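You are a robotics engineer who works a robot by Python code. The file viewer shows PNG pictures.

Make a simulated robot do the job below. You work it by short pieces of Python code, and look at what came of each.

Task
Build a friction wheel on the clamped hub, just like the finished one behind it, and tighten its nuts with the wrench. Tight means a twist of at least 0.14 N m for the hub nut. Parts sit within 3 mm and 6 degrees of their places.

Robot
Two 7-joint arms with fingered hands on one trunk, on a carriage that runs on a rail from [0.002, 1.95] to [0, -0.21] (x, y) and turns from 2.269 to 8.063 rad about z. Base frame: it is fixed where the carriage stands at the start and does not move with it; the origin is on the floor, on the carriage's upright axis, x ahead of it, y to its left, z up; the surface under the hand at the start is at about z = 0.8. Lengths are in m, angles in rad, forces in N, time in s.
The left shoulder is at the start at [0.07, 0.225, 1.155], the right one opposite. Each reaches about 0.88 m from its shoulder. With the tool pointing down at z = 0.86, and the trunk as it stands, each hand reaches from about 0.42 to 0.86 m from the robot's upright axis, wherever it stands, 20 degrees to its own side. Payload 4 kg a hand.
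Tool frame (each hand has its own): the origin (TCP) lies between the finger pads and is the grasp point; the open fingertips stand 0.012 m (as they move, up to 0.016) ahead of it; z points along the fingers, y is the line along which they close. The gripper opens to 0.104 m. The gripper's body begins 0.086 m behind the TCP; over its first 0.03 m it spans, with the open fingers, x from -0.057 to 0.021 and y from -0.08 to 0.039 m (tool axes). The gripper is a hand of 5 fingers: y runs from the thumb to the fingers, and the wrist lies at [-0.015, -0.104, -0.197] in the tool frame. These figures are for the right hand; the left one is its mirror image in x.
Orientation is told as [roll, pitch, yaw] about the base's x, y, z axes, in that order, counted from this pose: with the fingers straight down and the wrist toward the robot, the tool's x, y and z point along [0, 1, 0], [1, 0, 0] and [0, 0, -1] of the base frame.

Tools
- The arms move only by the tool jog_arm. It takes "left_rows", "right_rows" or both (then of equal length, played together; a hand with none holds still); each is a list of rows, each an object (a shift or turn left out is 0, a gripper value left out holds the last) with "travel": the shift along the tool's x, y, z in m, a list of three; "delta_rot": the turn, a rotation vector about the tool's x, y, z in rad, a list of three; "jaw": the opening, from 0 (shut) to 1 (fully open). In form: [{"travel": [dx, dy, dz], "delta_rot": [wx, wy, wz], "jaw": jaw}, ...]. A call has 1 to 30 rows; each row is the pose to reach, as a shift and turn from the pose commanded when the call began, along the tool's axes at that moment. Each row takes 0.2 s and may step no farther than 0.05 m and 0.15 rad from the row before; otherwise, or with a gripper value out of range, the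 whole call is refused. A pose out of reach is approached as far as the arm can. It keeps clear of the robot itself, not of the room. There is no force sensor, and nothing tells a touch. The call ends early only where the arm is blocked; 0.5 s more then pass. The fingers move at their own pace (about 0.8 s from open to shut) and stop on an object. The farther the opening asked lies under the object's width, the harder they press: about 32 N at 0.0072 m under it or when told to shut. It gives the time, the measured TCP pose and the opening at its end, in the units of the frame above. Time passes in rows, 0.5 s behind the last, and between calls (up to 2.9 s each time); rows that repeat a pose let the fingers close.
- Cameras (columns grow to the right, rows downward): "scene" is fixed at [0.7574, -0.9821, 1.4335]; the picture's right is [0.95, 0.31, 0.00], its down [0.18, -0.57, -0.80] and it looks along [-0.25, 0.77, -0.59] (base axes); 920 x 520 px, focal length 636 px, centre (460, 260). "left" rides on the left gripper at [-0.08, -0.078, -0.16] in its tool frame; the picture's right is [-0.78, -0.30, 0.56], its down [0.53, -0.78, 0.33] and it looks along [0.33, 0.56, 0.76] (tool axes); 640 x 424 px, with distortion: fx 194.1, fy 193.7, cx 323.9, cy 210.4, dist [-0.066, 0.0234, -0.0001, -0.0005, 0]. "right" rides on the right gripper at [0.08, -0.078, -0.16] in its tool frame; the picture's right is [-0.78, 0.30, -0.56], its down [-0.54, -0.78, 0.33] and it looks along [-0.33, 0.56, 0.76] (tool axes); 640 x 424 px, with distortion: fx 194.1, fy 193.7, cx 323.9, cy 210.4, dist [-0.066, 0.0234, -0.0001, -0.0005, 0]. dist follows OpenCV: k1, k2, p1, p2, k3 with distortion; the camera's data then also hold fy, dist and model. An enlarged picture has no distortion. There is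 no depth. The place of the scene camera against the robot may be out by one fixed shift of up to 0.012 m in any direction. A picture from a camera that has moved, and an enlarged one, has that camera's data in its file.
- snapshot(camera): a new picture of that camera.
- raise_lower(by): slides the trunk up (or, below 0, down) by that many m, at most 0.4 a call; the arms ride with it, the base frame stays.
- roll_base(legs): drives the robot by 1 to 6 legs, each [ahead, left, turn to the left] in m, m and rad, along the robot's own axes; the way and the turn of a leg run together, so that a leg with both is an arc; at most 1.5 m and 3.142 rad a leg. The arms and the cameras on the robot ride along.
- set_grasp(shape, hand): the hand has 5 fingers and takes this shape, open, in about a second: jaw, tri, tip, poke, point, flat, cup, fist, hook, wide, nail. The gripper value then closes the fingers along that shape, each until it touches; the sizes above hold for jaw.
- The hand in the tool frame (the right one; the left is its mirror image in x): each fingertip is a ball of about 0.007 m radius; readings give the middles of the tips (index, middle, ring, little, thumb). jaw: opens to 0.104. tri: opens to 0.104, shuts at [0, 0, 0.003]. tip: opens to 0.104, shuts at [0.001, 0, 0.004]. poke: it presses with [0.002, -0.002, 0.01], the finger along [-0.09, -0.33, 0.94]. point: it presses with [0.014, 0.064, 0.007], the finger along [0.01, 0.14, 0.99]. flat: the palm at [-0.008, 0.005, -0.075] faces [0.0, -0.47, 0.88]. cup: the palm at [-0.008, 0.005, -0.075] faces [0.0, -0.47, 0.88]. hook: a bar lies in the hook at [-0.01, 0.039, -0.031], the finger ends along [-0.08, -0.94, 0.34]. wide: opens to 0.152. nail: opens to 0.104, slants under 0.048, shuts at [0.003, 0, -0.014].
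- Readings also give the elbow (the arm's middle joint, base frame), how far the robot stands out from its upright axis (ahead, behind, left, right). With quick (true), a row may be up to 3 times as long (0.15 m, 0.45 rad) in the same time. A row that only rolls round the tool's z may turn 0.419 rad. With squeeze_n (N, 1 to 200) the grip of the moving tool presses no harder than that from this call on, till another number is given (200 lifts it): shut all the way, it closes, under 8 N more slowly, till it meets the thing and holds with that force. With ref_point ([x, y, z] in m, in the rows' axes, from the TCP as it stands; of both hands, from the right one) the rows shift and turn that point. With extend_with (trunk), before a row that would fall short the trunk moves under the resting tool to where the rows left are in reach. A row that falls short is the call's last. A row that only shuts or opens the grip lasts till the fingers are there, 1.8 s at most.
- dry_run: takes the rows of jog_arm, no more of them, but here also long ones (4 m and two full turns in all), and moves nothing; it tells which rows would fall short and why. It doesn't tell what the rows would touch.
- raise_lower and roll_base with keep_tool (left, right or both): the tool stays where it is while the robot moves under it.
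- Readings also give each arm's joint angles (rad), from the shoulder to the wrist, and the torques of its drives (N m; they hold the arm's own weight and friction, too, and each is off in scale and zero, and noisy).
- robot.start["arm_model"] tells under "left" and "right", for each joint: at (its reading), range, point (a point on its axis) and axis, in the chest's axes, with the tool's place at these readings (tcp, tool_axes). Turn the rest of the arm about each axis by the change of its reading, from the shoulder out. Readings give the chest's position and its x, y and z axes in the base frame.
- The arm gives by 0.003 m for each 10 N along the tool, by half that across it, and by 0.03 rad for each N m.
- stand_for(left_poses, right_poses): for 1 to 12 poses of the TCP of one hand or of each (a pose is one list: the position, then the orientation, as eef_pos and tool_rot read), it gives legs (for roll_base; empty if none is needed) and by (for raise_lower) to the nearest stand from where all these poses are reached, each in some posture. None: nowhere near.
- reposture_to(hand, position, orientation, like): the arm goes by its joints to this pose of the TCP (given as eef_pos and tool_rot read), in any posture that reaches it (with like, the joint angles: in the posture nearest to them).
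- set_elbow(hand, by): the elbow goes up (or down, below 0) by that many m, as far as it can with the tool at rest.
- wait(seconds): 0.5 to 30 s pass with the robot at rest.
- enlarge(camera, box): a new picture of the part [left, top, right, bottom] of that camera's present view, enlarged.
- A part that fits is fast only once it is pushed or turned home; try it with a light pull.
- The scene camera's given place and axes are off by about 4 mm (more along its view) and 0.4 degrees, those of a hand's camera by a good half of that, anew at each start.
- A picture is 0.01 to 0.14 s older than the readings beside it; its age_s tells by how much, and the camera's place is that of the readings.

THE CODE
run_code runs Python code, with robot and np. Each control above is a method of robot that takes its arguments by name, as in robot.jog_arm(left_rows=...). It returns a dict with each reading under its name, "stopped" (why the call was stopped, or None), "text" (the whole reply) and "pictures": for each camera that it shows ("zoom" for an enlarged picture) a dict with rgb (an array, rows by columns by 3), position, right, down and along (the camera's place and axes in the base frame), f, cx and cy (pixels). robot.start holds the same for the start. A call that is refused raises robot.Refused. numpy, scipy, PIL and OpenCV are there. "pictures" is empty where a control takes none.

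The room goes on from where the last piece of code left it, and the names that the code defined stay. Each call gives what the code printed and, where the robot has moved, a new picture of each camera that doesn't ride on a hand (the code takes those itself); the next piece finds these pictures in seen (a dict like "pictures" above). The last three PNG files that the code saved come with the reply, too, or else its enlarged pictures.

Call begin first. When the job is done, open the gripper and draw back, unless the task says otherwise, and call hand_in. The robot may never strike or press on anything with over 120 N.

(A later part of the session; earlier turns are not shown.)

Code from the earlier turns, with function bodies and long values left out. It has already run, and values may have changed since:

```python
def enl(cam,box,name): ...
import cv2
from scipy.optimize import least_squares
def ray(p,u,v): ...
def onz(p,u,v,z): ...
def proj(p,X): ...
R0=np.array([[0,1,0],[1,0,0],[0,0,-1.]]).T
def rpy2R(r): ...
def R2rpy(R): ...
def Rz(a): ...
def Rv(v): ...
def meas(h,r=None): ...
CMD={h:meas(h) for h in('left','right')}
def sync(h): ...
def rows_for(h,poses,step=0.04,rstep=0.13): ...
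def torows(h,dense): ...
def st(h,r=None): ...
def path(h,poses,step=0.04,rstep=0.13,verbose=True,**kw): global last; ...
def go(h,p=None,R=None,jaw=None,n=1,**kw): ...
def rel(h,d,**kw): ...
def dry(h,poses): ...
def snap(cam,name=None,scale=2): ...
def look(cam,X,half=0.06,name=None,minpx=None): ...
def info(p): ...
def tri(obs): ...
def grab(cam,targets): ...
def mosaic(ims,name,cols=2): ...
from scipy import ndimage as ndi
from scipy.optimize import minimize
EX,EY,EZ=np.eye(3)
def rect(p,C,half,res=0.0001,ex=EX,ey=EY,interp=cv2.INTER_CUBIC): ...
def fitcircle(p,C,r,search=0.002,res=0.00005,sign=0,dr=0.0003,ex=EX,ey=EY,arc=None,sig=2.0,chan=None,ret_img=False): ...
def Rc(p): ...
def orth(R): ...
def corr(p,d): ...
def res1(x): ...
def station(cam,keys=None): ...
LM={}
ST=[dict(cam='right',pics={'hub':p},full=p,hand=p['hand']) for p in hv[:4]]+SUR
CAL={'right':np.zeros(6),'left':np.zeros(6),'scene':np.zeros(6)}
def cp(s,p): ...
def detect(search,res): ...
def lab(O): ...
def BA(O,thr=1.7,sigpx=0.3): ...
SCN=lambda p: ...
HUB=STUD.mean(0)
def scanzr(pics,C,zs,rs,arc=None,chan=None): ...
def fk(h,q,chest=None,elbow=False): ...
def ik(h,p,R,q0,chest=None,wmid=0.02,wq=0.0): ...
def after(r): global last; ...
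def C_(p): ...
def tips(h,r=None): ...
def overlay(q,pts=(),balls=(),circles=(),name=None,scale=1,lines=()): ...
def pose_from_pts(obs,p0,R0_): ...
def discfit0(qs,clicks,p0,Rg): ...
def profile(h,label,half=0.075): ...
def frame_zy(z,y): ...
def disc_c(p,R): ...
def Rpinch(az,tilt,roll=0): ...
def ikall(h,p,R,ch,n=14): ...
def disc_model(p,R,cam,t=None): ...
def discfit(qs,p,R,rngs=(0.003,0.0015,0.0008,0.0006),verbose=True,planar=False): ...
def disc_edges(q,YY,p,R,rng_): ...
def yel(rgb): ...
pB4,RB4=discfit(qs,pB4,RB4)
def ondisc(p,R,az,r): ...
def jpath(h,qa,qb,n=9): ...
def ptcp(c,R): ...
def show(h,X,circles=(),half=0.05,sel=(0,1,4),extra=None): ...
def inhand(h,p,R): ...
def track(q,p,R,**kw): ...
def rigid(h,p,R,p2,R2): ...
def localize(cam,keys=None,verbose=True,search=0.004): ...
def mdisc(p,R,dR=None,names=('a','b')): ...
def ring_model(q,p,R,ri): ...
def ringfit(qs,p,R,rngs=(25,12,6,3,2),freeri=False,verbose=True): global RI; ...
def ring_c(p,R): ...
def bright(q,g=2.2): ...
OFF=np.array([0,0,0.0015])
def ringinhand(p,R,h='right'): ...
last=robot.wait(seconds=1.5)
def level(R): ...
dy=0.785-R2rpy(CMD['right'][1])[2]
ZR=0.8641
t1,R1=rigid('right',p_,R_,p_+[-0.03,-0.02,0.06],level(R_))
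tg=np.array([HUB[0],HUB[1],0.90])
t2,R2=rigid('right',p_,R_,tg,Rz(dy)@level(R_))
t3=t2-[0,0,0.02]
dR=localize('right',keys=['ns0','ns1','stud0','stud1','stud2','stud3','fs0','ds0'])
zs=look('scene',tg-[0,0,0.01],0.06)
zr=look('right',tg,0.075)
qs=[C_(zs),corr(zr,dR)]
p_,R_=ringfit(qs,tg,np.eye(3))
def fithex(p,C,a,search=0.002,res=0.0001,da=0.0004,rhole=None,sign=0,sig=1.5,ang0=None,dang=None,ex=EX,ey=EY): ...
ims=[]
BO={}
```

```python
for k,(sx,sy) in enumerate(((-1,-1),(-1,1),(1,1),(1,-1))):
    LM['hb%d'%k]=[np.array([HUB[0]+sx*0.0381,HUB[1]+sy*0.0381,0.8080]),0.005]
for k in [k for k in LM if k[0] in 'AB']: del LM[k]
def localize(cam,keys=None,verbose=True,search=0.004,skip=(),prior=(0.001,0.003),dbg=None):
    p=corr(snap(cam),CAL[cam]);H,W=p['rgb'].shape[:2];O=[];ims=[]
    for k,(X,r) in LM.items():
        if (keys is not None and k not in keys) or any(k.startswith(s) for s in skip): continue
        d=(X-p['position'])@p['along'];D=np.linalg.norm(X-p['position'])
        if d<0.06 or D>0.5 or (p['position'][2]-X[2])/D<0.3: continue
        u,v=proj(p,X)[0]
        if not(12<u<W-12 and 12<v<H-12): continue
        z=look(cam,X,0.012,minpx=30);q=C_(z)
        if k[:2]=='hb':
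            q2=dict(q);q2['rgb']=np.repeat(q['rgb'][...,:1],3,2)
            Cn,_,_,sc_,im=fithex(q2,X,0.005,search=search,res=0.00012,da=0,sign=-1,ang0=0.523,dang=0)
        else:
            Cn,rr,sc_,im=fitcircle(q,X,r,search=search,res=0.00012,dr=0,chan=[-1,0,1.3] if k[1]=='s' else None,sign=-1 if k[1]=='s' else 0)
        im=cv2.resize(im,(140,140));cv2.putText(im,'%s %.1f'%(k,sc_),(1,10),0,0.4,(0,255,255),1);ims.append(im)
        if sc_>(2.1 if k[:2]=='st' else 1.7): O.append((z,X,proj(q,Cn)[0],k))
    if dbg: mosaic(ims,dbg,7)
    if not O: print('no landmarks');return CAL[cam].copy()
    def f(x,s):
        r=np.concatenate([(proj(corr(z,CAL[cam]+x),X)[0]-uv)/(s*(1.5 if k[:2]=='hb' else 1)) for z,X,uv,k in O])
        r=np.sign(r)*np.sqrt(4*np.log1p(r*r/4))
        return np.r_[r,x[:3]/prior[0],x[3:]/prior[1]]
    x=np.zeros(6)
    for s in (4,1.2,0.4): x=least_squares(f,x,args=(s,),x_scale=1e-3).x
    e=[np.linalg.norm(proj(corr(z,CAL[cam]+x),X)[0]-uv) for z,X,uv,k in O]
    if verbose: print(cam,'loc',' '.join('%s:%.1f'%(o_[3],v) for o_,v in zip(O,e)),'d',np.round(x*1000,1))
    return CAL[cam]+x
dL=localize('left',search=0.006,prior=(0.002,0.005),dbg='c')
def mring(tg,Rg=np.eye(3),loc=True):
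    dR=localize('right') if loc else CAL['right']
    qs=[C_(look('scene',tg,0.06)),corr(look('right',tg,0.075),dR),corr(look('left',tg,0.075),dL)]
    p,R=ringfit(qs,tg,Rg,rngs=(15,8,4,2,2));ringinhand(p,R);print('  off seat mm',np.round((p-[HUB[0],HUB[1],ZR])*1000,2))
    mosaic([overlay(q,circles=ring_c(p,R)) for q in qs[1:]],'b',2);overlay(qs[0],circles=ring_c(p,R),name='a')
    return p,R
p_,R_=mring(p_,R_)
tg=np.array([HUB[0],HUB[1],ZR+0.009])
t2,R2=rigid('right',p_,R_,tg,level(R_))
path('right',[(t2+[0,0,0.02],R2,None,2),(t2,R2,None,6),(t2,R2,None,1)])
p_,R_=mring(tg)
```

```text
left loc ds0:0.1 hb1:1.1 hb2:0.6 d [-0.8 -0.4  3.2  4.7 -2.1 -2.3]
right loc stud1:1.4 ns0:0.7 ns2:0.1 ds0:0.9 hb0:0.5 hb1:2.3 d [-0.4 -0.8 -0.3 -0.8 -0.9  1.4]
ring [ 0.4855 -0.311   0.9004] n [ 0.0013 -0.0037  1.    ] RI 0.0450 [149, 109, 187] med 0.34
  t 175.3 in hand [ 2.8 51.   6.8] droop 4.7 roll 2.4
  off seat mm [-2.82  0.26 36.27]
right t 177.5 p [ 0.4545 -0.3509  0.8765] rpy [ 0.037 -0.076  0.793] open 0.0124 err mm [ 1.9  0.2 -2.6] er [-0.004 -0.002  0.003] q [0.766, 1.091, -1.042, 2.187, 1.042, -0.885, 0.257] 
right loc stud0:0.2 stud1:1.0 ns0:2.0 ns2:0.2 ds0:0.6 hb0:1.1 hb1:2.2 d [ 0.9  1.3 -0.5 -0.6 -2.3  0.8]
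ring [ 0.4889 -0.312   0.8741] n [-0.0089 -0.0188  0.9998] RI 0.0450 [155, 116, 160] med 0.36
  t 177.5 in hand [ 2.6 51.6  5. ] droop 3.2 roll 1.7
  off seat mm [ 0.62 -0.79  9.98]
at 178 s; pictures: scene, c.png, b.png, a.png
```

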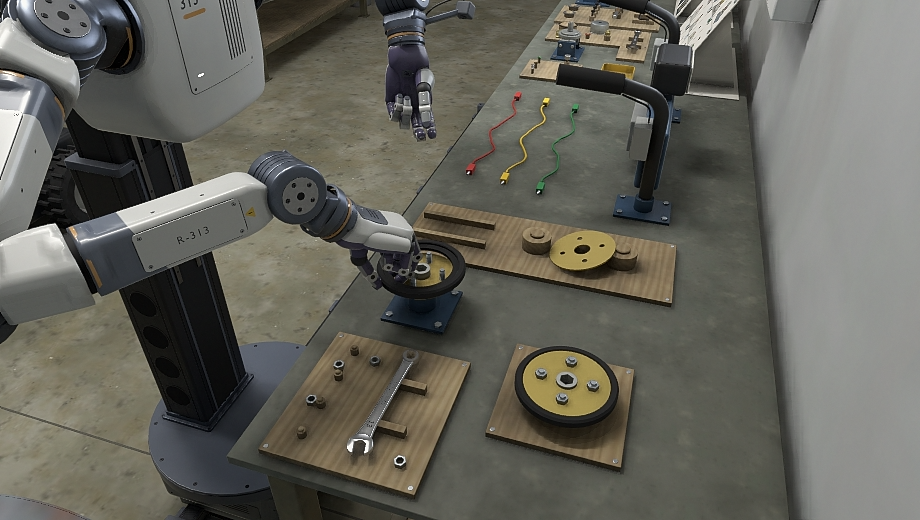

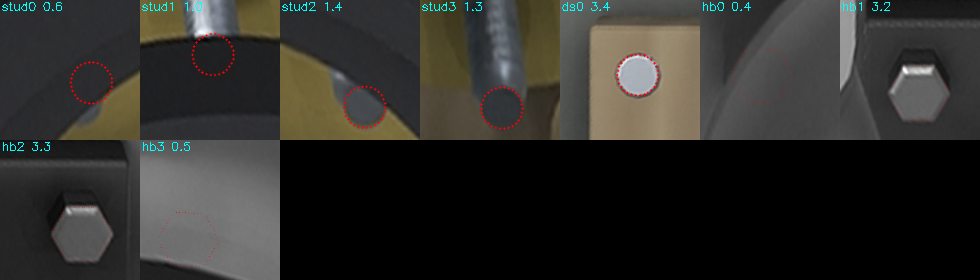

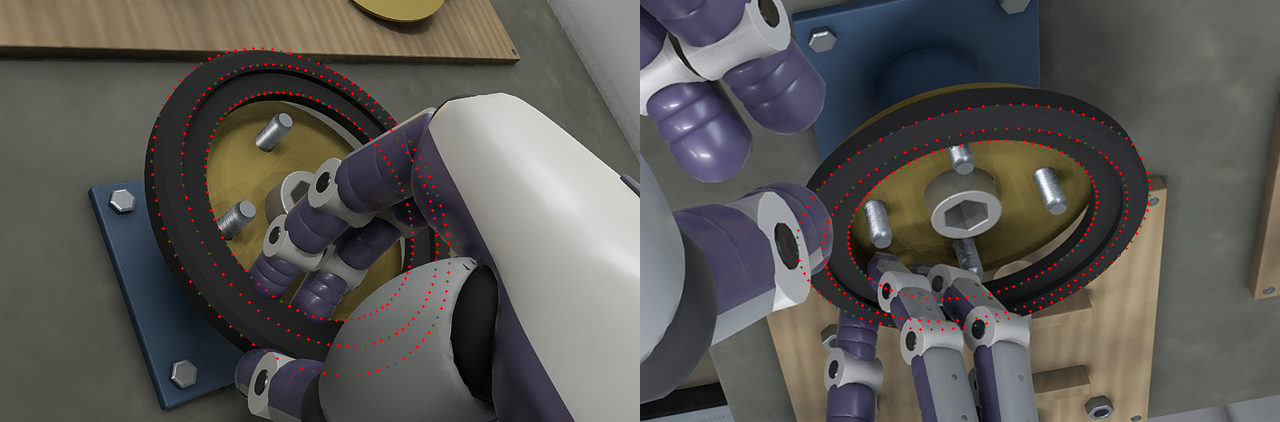

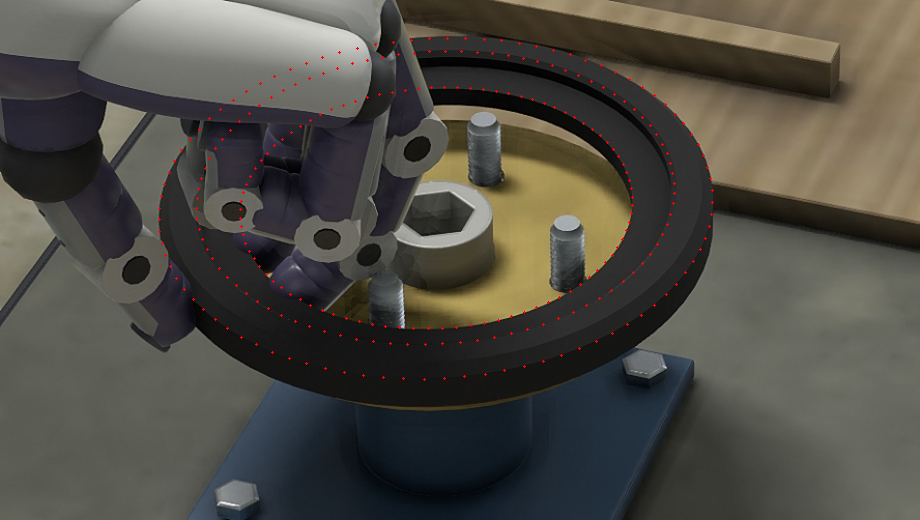

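```python
ax=np.array([-0.707,0.707,0])  # turning about this lowers the far (+x,+y) side
Rt=Rv(ax*0.05)@level(R_);print(Rt[:,2])
tg=np.array([HUB[0]+0.0002,HUB[1]+0.0001,ZR+0.0038])
t2,R2=rigid('right',p_,R_,tg,Rt)
path('right',[(t2,R2,None,4),(t2,R2,None,1)])
p_,R_=mring(tg,Rt)
```

```text
[0.0353 0.0353 0.9988]
right t 179.0 p [ 0.4547 -0.3492  0.8745] rpy [ 0.034 -0.01   0.794] open 0.0127 err mm [ 2.2  0.6 -2.1] er [ 0.001 -0.002  0.003] q [0.803, 1.049, -1.056, 2.169, 1.051, -0.983, 0.267] 
right loc stud0:0.1 stud1:0.7 ns0:1.7 ns2:0.2 ds0:0.3 hb0:0.8 hb1:2.8 d [ 0.3 -0.4  1.  -0.7 -3.8 -0.6]
ring [ 0.4881 -0.3107  0.8676] n [0.0319 0.0407 0.9987] RI 0.0450 [132, 122, 129] med 0.43
  t 179.0 in hand [ 3.  50.8  6. ] droop 3.5 roll 2.3
  off seat mm [-0.21  0.51  3.47]
at 179 s; pictures: scene, b.png, a.png
```

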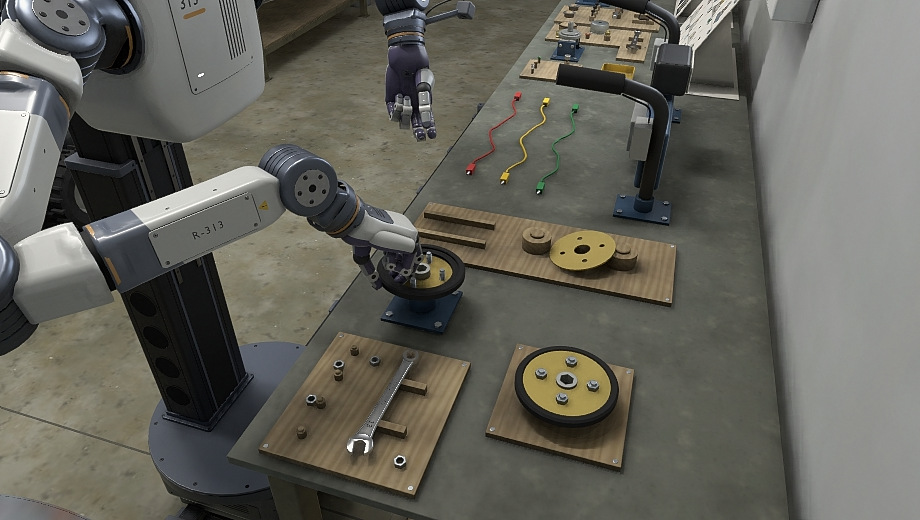

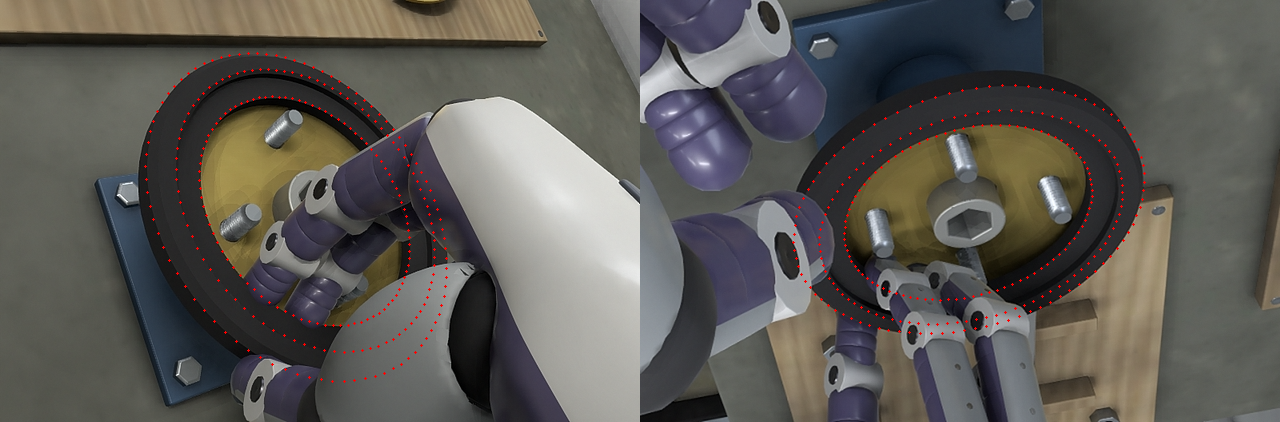

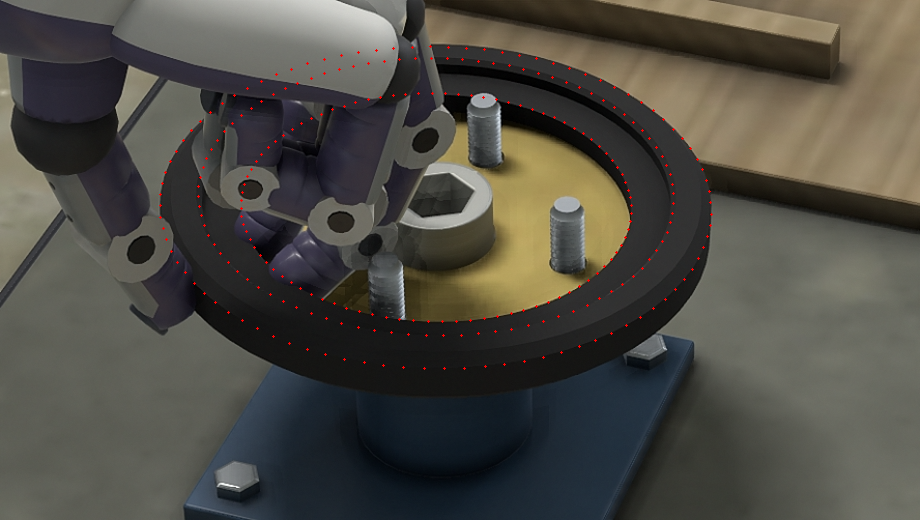

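```python
t,R=CMD['right']
path('right',[(t-[0,0,0.001],R,None,1),(t-[0,0,0.001],R,0.17,1),(t-[0,0,0.001],R,0.23,2)])
z0=look('scene',HUB-[0,0,0.01],0.06,'c')
path('right',[(t+[0,0,0.02],R,None,5),(t+[-0.04,-0.06,0.08],R,None,3)])
p_,R_=mring(np.array([HUB[0],HUB[1],ZR]))
```

```text
right t 180.6 p [ 0.455  -0.349   0.8743] rpy [ 0.034 -0.01   0.793] open 0.0239 err mm [ 2.5  0.8 -1.3] er [ 0.001 -0.002  0.002] q [0.801, 1.049, -1.056, 2.169, 1.049, -0.979, 0.267] 
right t 182.6 p [ 0.4126 -0.4098  0.9547] rpy [ 0.03  -0.011  0.793] open 0.0235 err mm [ 0.1  0.  -1.9] er [-0.001 -0.006  0.002] q [0.86, 1.351, -0.92, 2.332, 1.368, -0.981, 0.164] 
right loc stud0:0.2 stud1:0.8 stud2:0.8 stud3:0.2 ns0:1.6 ns2:0.8 ns3:0.2 ds0:0.5 hb0:1.1 hb1:2.3 d [ 0.  -0.1  0.2 -2.1 -1.4  1.5]
ring [ 0.4886 -0.3118  0.8637] n [ 0.0005 -0.0019  1.    ] RI 0.0450 [211, 161, 203] med 0.31
  t 182.6 in hand [ 11.8 122.1  91.3] droop 0.6 roll 1.6
  off seat mm [ 0.34 -0.58 -0.44]
at 183 s; pictures: scene, c.png, b.png, a.png
```

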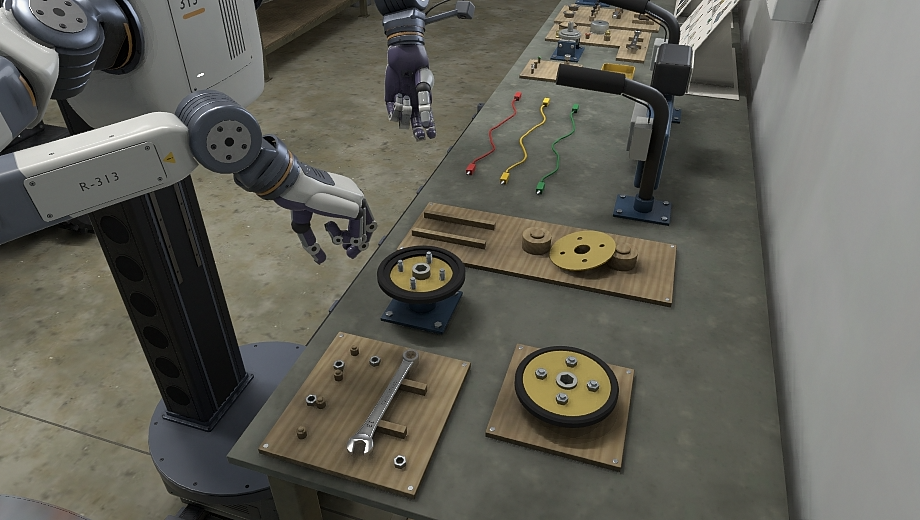

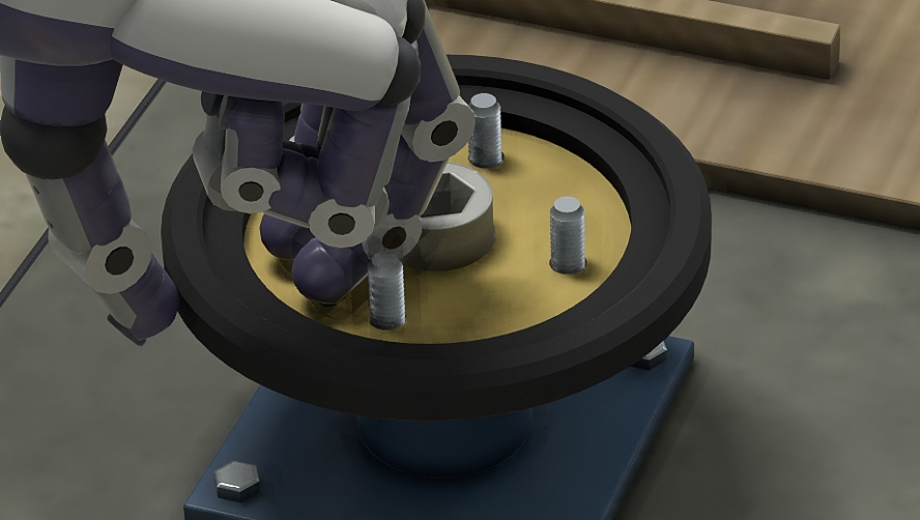

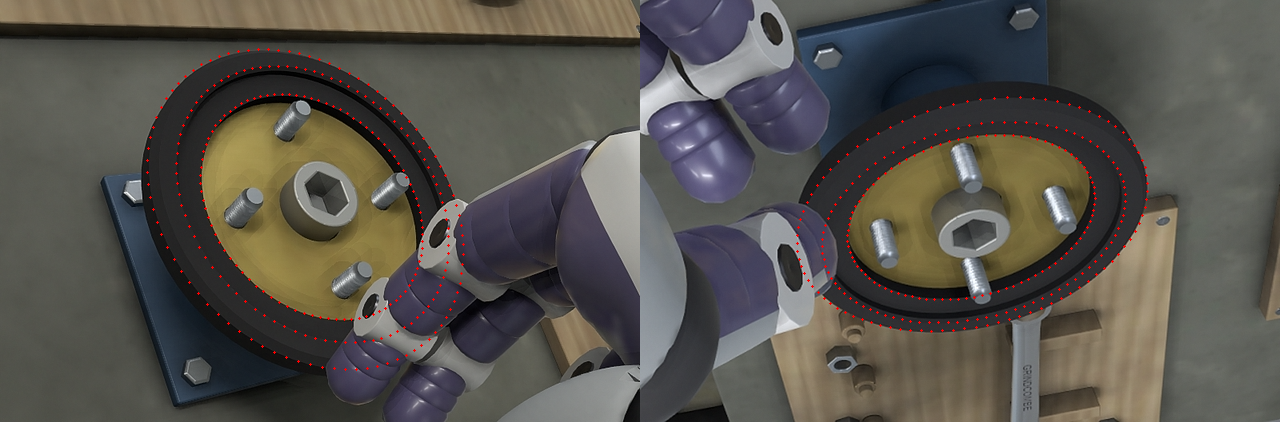

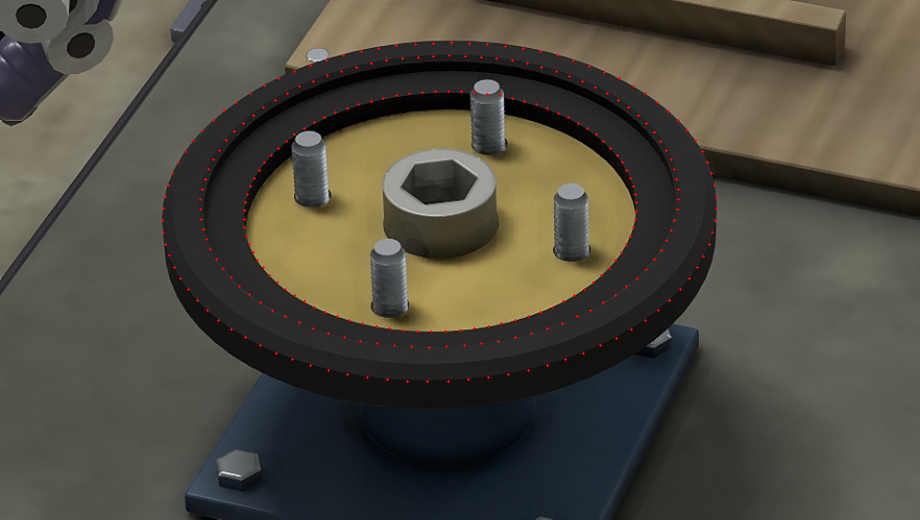

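```python
zs=C_(look('scene',pB4,0.06));pB4,RB4=track(zs,pB4,RB4)
def chest_at(y,hd,z): return (np.array([0,y,z]),Rz(hd))
AZB=np.radians(112)
cB=ondisc(pB4,RB4,np.radians(120),0.045);print(cB)
AZH=AZB-0.275
cH=HUB+[0.045*np.cos(np.radians(-76)),0.045*np.sin(np.radians(-76)),0.012]
seq=[(cB,Rpinch(AZB,1.0,0)),(cB+[0,0,0.01],Rpinch(AZB,0.43,0)),(cB+[0,0,0.05],Rpinch(AZB,-0.1,0)),(cH,Rpinch(AZH,-0.1)),(cH,Rpinch(AZH,0.3)),(cH,Rpinch(AZH,1.0))]
for q0 in ([1.13,0.73,-1.35,1.18,-1.23,1.15,-1.32],[1.,0.69,-1.09,1.18,1.74,-1.26,1.86]):
  for (y,hd,z) in ((-0.19,0.5,1.18),(-0.19,0.8,1.18),(-0.05,0.5,1.18),(-0.19,0.8,1.28)):
    q=np.array(q0);s=''
    for p,R in seq:
        q,e,m=ik('right',p,R,q,chest_at(y,hd,z),wmid=0.05);s+=' e%.2f m%.2f q6 %.1f|'%(e,m,q[5])
    print(y,hd,z,s,np.round(q,1))
```

```text
disc [ 0.6958 -0.1217  0.8231] rv [ 0.013  -0.2601  0.2744] n [264] med px 0.12
[ 0.7184 -0.1605  0.826 ]
-0.19 0.5 1.18  e0.00 m0.65 q6 1.4| e0.00 m0.74 q6 1.3| e0.00 m0.45 q6 1.5| e0.00 m0.73 q6 0.9| e0.00 m0.52 q6 0.7| e0.00 m0.28 q6 1.1| [-0.2  1.8 -0.2  2.2 -1.6  1.1 -0.5]
-0.19 0.8 1.18  e0.00 m0.66 q6 1.3| e0.00 m0.84 q6 1.2| e0.00 m0.62 q6 1.4| e0.00 m0.44 q6 1.0| e0.00 m0.38 q6 0.7| e0.00 m0.17 q6 0.9| [ 0.7  2.2 -1.3  2.3 -1.6  0.9 -0.6]
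-0.05 0.5 1.18  e0.00 m0.67 q6 1.3| e0.00 m0.66 q6 1.3| e0.04 m0.17 q6 1.8| e0.00 m0.54 q6 1.3| e0.00 m0.62 q6 1.0| e0.00 m0.41 q6 1.0| [ 0.5  2.  -1.1  2.1 -1.5  1.  -1. ]
-0.19 0.8 1.28  e0.00 m0.85 q6 1.2| e0.00 m0.90 q6 1.1| e0.01 m0.32 q6 1.5| e0.00 m0.00 q6 1.1| e0.00 m0.55 q6 0.5| e0.00 m0.30 q6 0.7| [ 0.2  1.9 -1.2  2.2 -2.   0.7 -0.3]
-0.19 0.5 1.18  e0.00 m0.58 q6 -1.4| e0.00 m0.64 q6 -1.4| e0.00 m0.38 q6 -1.6| e0.00 m0.06 q6 -0.9| e0.00 m0.52 q6 -0.8| e0.00 m0.28 q6 -1.3| [ 0.   1.7 -0.3  2.2  1.4 -1.3  2.6]
-0.19 0.8 1.18  e0.00 m0.62 q6 -1.4| e0.00 m0.72 q6 -1.3| e0.00 m0.44 q6 -1.6| e0.00 m0.33 q6 -1.7| e0.00 m0.31 q6 -1.7| e0.00 m0.11 q6 -1.9| [-0.9  0.8  1.   2.3  1.2 -1.9  2.3]
-0.05 0.5 1.18  e0.00 m0.62 q6 -1.4| e0.00 m0.57 q6 -1.4| e0.04 m0.16 q6 -1.8| e0.00 m0.29 q6 -1.7| e0.00 m0.31 q6 -1.7| e0.00 m0.19 q6 -1.8| [-0.8  1.   0.9  2.1  1.2 -1.8  2. ]
-0.19 0.8 1.28  e0.00 m0.75 q6 -1.3| e0.00 m0.76 q6 -1.2| e0.01 m0.31 q6 -1.6| e0.00 m0.43 q6 -1.6| e0.00 m0.39 q6 -1.6| e0.00 m0.26 q6 -1.7| [-0.8  0.6  0.7  2.2  0.8 -1.7  2.2]
at 183 s; pictures: 723_zoom.png
```

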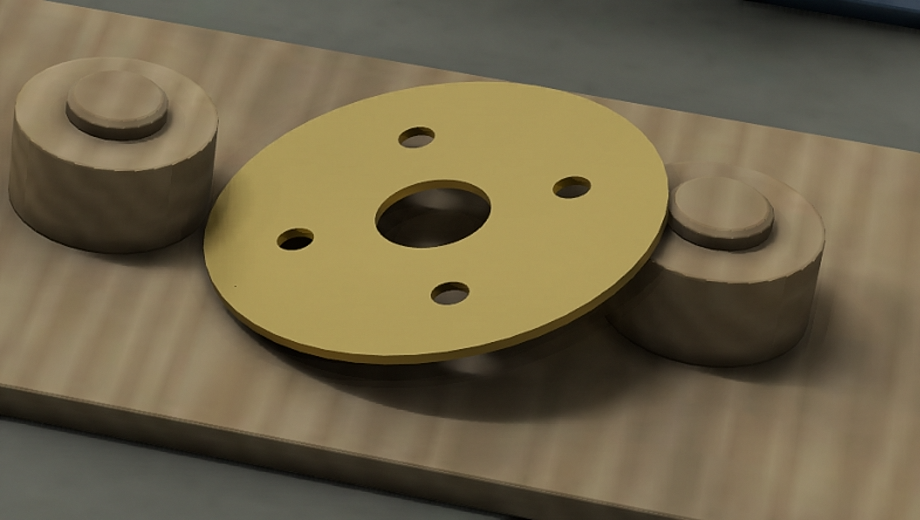

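```python
ch=(np.array(last['chest position']),np.array(last['chest axes']).T)
P1=np.array([0.50,-0.05,1.17])
sols=ikall('left',P1,Rz(-0.6)@R0,ch,10)
for s in sols: print(np.round(s[0],2),round(s[1],2),np.round(s[2],2))
print(last['left_joint angles'])
q1,e,m=ik('left',P1,Rz(-0.6)@R0,np.array([1.5,1.0,-1.2,2.0,1.5,-1.4,0.3]),ch);print(q1,e,m)
jpath('left',last['left_joint angles'],q1)
```

```text
[ 1.9   0.9  -1.38  1.97  1.62 -1.33  0.54] 0.54 [0.28 0.29 1.26]
[ 1.93  0.91 -1.41  1.97 -1.51  1.32 -2.61] 0.39 [0.28 0.29 1.26]
[-0.66  2.31  1.03  1.97  1.9  -0.94  0.45] 0.26 [0.23 0.27 1.37]
[2.375, 0.695, -2.562, 2.395, 1.344, -0.356, -2.553]
[ 1.9025  0.9032 -1.3823  1.9708  1.6222 -1.3343  0.5352] 4.1362287927381435e-05 0.5424490415997052
0.0 tcp [ 0.43  -0.121  0.999] cam [0.443 0.026 1.128] el [0.27 0.24 1.36]
0.12 tcp [ 0.464 -0.119  1.016] cam [0.438 0.038 1.129] el [0.27 0.25 1.35]
0.25 tcp [ 0.49  -0.111  1.034] cam [0.42  0.042 1.134] el [0.28 0.25 1.34]
0.38 tcp [ 0.506 -0.1    1.053] cam [0.397 0.034 1.144] el [0.28 0.26 1.32]
0.5 tcp [ 0.514 -0.088  1.073] cam [0.373 0.014 1.161] el [0.29 0.26 1.31]
0.62 tcp [ 0.515 -0.076  1.094] cam [ 0.357 -0.015  1.19 ] el [0.29 0.27 1.3 ]
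0.75 tcp [ 0.511 -0.067  1.116] cam [ 0.353 -0.044  1.229] el [0.29 0.28 1.28]
0.88 tcp [ 0.505 -0.059  1.142] cam [ 0.365 -0.066  1.277] el [0.28 0.28 1.27]
1.0 tcp [ 0.5  -0.05  1.17] cam [ 0.39  -0.072  1.33 ] el [0.28 0.29 1.26]
at 183 s; pictures: none, as the robot has not moved
```

```python
def repost(h,P,R,q):
    after(robot.reposture_to(hand=h,position=[float(x) for x in P],orientation=[float(x) for x in R2rpy(R)],like=[float(x) for x in q]));st(h)
def chest(): return (np.array(last['chest position']),np.array(last['chest axes']).T)
repost('left',P1,Rz(-0.6)@R0,q1)
go('right',[0.45,-0.48,1.03],Rz(0.8)@R0)
after(robot.roll_base(legs=[[0,0,0.55]]));print(last['robot x, y, heading']);st('left');st('right')
RS=Rpinch(AZB,1.0,0)
qS,e,m=ik('right',cB,RS,np.array([1.13,0.73,-1.35,1.18,-1.23,1.15,-1.32]),chest());print(qS,e,m)
P2=np.array([0.64,-0.25,1.03])
q2,e,m=ik('right',P2,RS,qS,chest());print(q2,e,m)
jpath('right',last['right_joint angles'],q2)
```

```text
left t 186.6 p [ 0.4999 -0.0501  1.17  ] rpy [-0.002  0.004 -0.599] open 0.0076 err mm [0. 0. 0.] er [0. 0. 0.] q [1.871, 0.895, -1.339, 1.969, 1.611, -1.361, 0.538] 
right t 187.7 p [ 0.4503 -0.4793  1.0305] rpy [ 0.002 -0.003  0.795] open 0.0235 err mm [0.3 0.7 0.5] er [ 0.004 -0.001 -0.005] q [0.995, 1.41, -0.787, 2.136, 1.679, -1.15, -0.106] 
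[-0.0015, -0.1911, 0.545]
left t 189.8 p [0.3536 0.1896 1.1712] rpy [ 0.001  0.002 -0.051] open 0.0076 err mm [0. 0. 0.] er [0. 0. 0.] q [1.871, 0.897, -1.339, 1.967, 1.613, -1.36, 0.534] 
right t 189.8 p [ 0.5338 -0.2035  1.0294] rpy [ 0.001 -0.004  1.343] open 0.0235 err mm [0. 0. 0.] er [0. 0. 0.] q [0.993, 1.412, -0.789, 2.136, 1.677, -1.15, -0.106] 
[ 1.3719  0.8106 -1.6438  1.167  -1.6796  1.3565 -1.0223] 4.955471722652793e-05 0.6506106315916256
[ 1.8977  1.1963 -1.7727  1.6974 -1.5004  1.7043 -0.9166] 0.00012988663773778062 0.3028626670550165
0.0 tcp [ 0.535 -0.202  1.029] cam [ 0.44  -0.261  1.189] el [ 0.41 -0.6   1.15]
0.12 tcp [ 0.644 -0.167  1.08 ] cam [ 0.484 -0.247  1.156] el [ 0.42 -0.59  1.16]
0.25 tcp [ 0.703 -0.139  1.164] cam [ 0.537 -0.238  1.138] el [ 0.42 -0.58  1.16]
0.38 tcp [ 0.699 -0.108  1.241] cam [ 0.592 -0.234  1.138] el [ 0.43 -0.57  1.16]
0.5 tcp [ 0.649 -0.075  1.27 ] cam [ 0.637 -0.231  1.153] el [ 0.44 -0.56  1.17]
0.62 tcp [ 0.593 -0.055  1.234] cam [ 0.669 -0.225  1.175] el [ 0.45 -0.56  1.18]
0.75 tcp [ 0.568 -0.072  1.15 ] cam [ 0.688 -0.22   1.193] el [ 0.45 -0.55  1.19]
0.88 tcp [ 0.59  -0.14   1.066] cam [ 0.704 -0.222  1.201] el [ 0.45 -0.54  1.21]
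1.0 tcp [ 0.64 -0.25  1.03] cam [ 0.722 -0.239  1.207] el [ 0.46 -0.54  1.22]
at 190 s; pictures: scene
```

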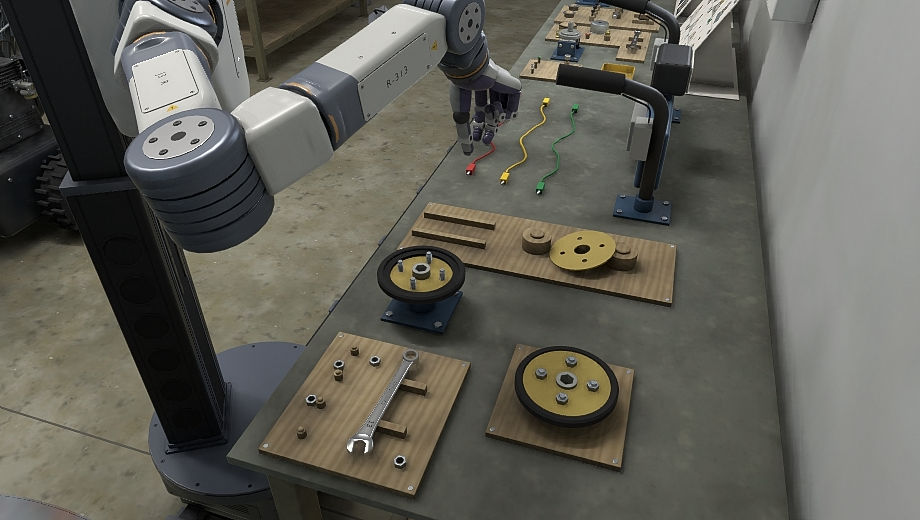

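```python
go('right',[0.56,-0.29,1.03])
P2=np.array([0.66,-0.32,1.03])
q2,e,m=ik('right',P2,RS,qS,chest());print(q2,e,m)
repost('right',P2,RS,q2)
go('right',jaw=0.40)
print(last['right_fingertips'])
fb=np.mean(np.array(last['right_fingertips'])[:2],0);print(fb)
def ftcp(c,R,fb_): return np.array(c)+OFF-R@fb_
uB=np.array([np.cos(np.radians(-60)),np.sin(np.radians(-60)),0])
cS=np.r_[(pB4+uB*0.068)[:2],0.8165]
print(cS,dry('right',[(ftcp(cS+[0,0,0.08],RS,fb),RS,None),(ftcp(cS,RS,fb),RS,None)]))
path('right',[(ftcp(cS+[0,0,0.08],RS,fb),RS,None),(ftcp(cS+[0,0,0.02],RS,fb),RS,None,4)])
print(dry('left',[([0.50,-0.08,1.02],Rz(-0.5)@R0,None)]))
path('left',[([0.42,0.05,1.12],Rz(-0.3)@R0,None),([0.50,-0.10,0.98],Rz(-0.3)@R0,None)])
zz=show('right',cS+[-0.01,0.01,0.015],disc_c(pB4,RB4),half=0.06,extra='left')
```

```text
right t 190.8 p [ 0.56   -0.2897  1.0314] rpy [ 0.001 -0.005  1.345] open 0.0235 err mm [0.  0.3 1.4] er [ 0.001 -0.     0.002] q [0.913, 1.682, -0.813, 2.039, 1.962, -1.04, -0.476] 
[ 1.8475  1.3241 -1.6925  1.6357 -1.5614  1.7472 -1.1018] 0.00015286010783354163 0.25992898561968514
right t 195.8 p [ 0.6597 -0.3199  1.0306] rpy [ 0.     0.568 -1.188] open 0.0235 err mm [0. 0. 0.] er [0. 0. 0.] q [1.806, 1.326, -1.665, 1.639, -1.573, 1.737, -1.098] 
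right t 196.7 p [ 0.6598 -0.3198  1.0305] rpy [ 0.     0.572 -1.185] open 0.0388 err mm [ 0.1  0.1 -0.1] er [0.004 0.001 0.003] q [1.806, 1.326, -1.665, 1.639, -1.573, 1.735, -1.1] 
[[0.0093, 0.0276, 0.0033], [-0.0077, 0.028, 0.004], [-0.0255, -0.007, -0.054], [-0.0365, -0.0075, -0.0626], [0.0002, -0.0282, 0.0035]]
[0.0008 0.0278 0.0037]
[ 0.7298 -0.1806  0.8165] every row is in reach
right fingertips at the last pose, as now bent (base frame): [[0.737, -0.177, 0.817], [0.722, -0.183, 0.817], [0.707, -0.192, 0.886], [0.698, -0.199, 0.892], [0.711, -0.137, 0.849]]
right t 199.0 p [ 0.7213 -0.16    0.8563] rpy [ 0.     0.573 -1.185] open 0.0391 err mm [0.3 1.  0.2] er [0.002 0.001 0.002] q [1.45, 0.813, -1.724, 1.173, -1.62, 1.354, -1.025] 
every row is in reach
left fingertips at the last pose, as now bent (base frame): [[0.507, -0.093, 1.017], [0.514, -0.078, 1.017], [0.507, -0.056, 1.076], [0.511, -0.045, 1.083], [0.491, -0.076, 1.018]]
left t 201.7 p [ 0.5018 -0.1023  0.9804] rpy [-0.001 -0.002 -0.298] open 0.0076 err mm [ 1.8 -2.3  0.4] er [-0.002 -0.002  0.002] q [1.569, 0.052, -1.602, 1.669, 1.073, -1.096, 0.899]
at 202 s; pictures: scene, a.png, b.png, c.png
```

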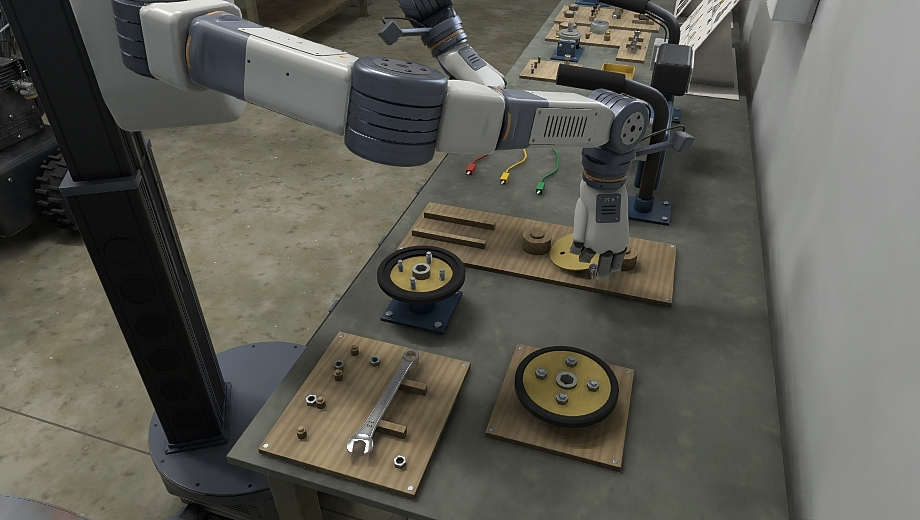

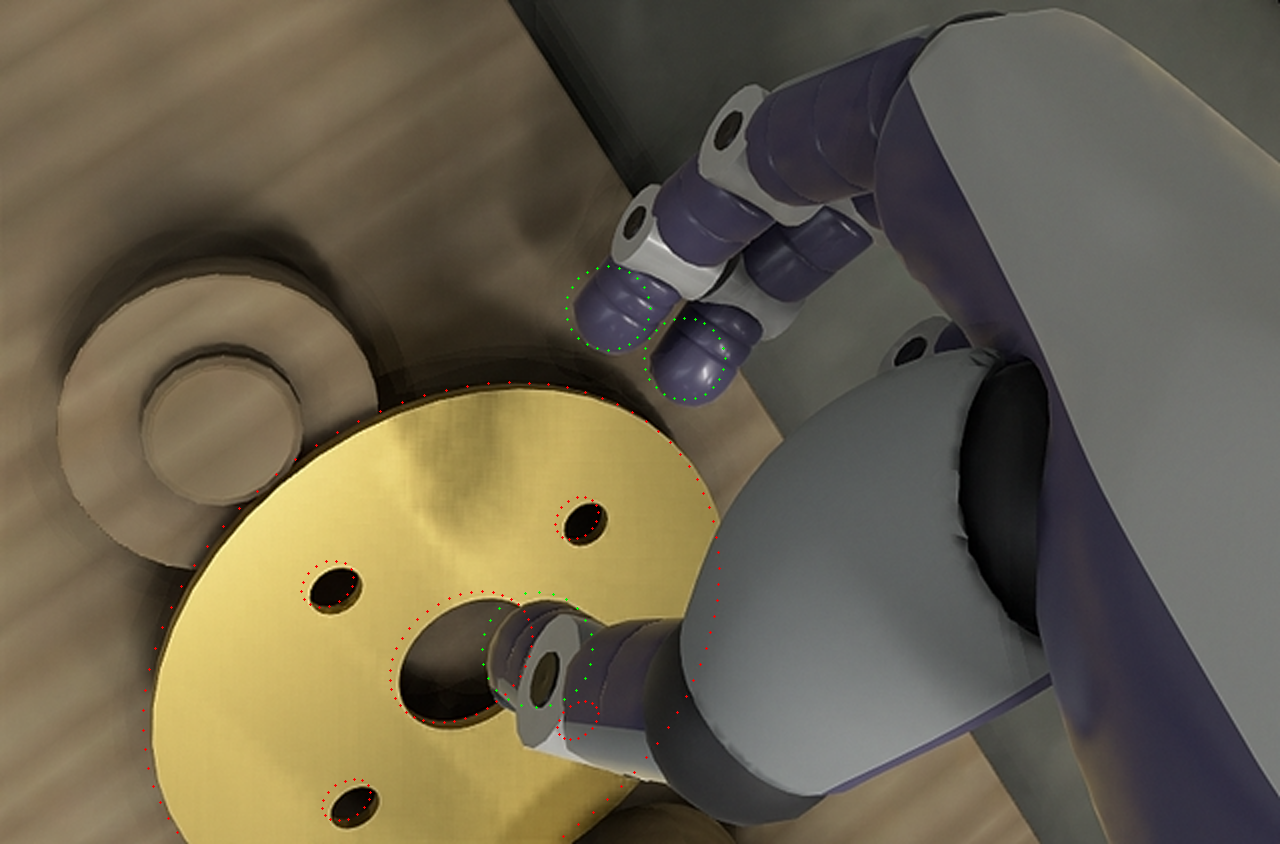

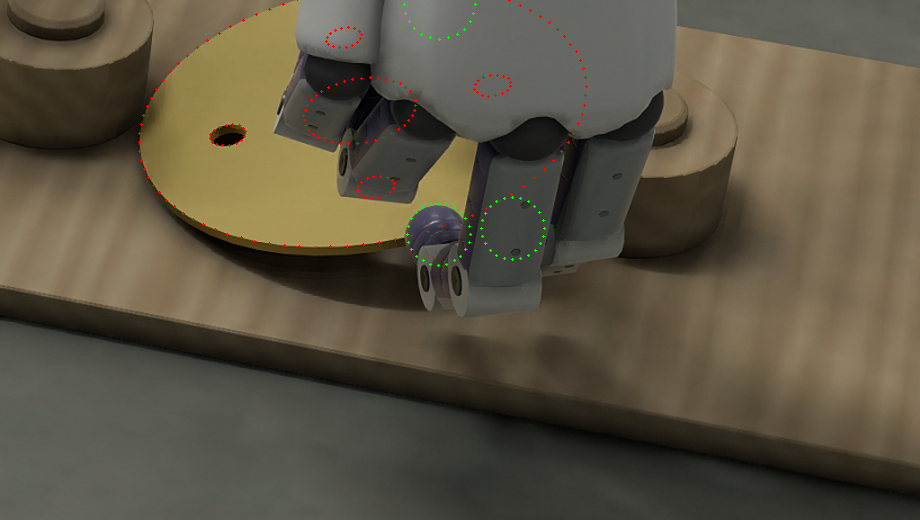

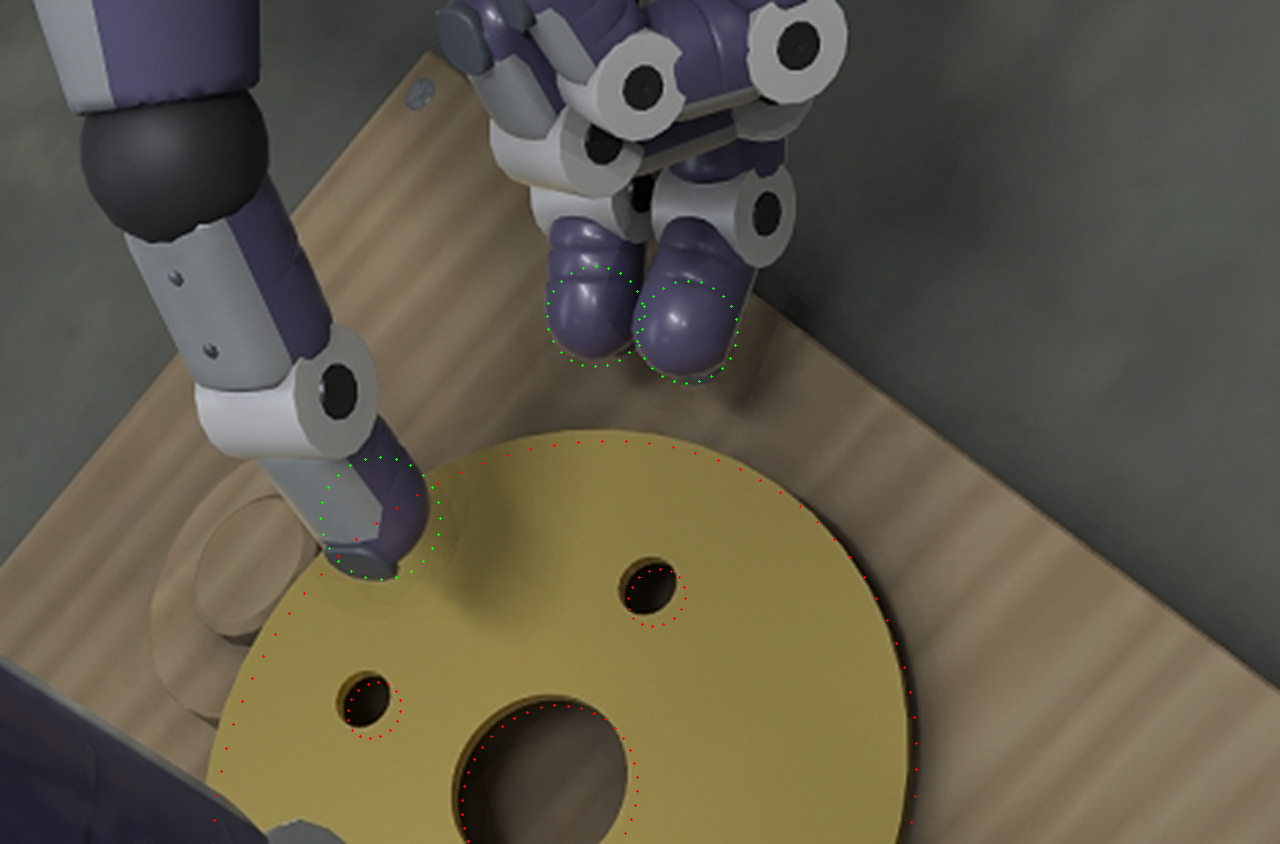

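```python
cS[2]=0.8162
cI=np.r_[(pB4+uB*0.046)[:2],0.8164]
path('right',[(ftcp(cS,RS,fb),RS,None,5),(ftcp(cI,RS,fb),RS,None,8),(ftcp(cI,RS,fb),RS,None,1)])
T=tips('right')-OFF;print(T,(T-pB4)@RB4)
zz=show('right',cI+[-0.01,0.01,0.01],disc_c(pB4,RB4),half=0.06,extra='left')
track(zz[2],pB4,RB4)
```

```text
right t 204.7 p [ 0.7098 -0.1402  0.835 ] rpy [ 0.     0.572 -1.184] open 0.0391 err mm [-0.2  1.8 -1. ] er [0.001 0.    0.003] q [1.428, 0.773, -1.744, 1.176, -1.627, 1.321, -0.977] 
[[ 0.7265 -0.1565  0.8158]
 [ 0.7107 -0.1629  0.815 ]
 [ 0.695  -0.1714  0.8827]
 [ 0.6864 -0.1795  0.8902]
 [ 0.7003 -0.1164  0.8458]] [[ 0.0174 -0.0416 -0.0131]
 [ 0.0009 -0.0435 -0.0096]
 [ 0.0013 -0.049   0.0602]
 [-0.0069 -0.0546  0.07  ]
 [ 0.0115  0.0034  0.0206]]
disc [ 0.6967 -0.1234  0.8251] rv [ 0.0232 -0.2566  0.2768] n [157] med px 0.15
at 205 s; pictures: scene, a.png, b.png, c.png
```

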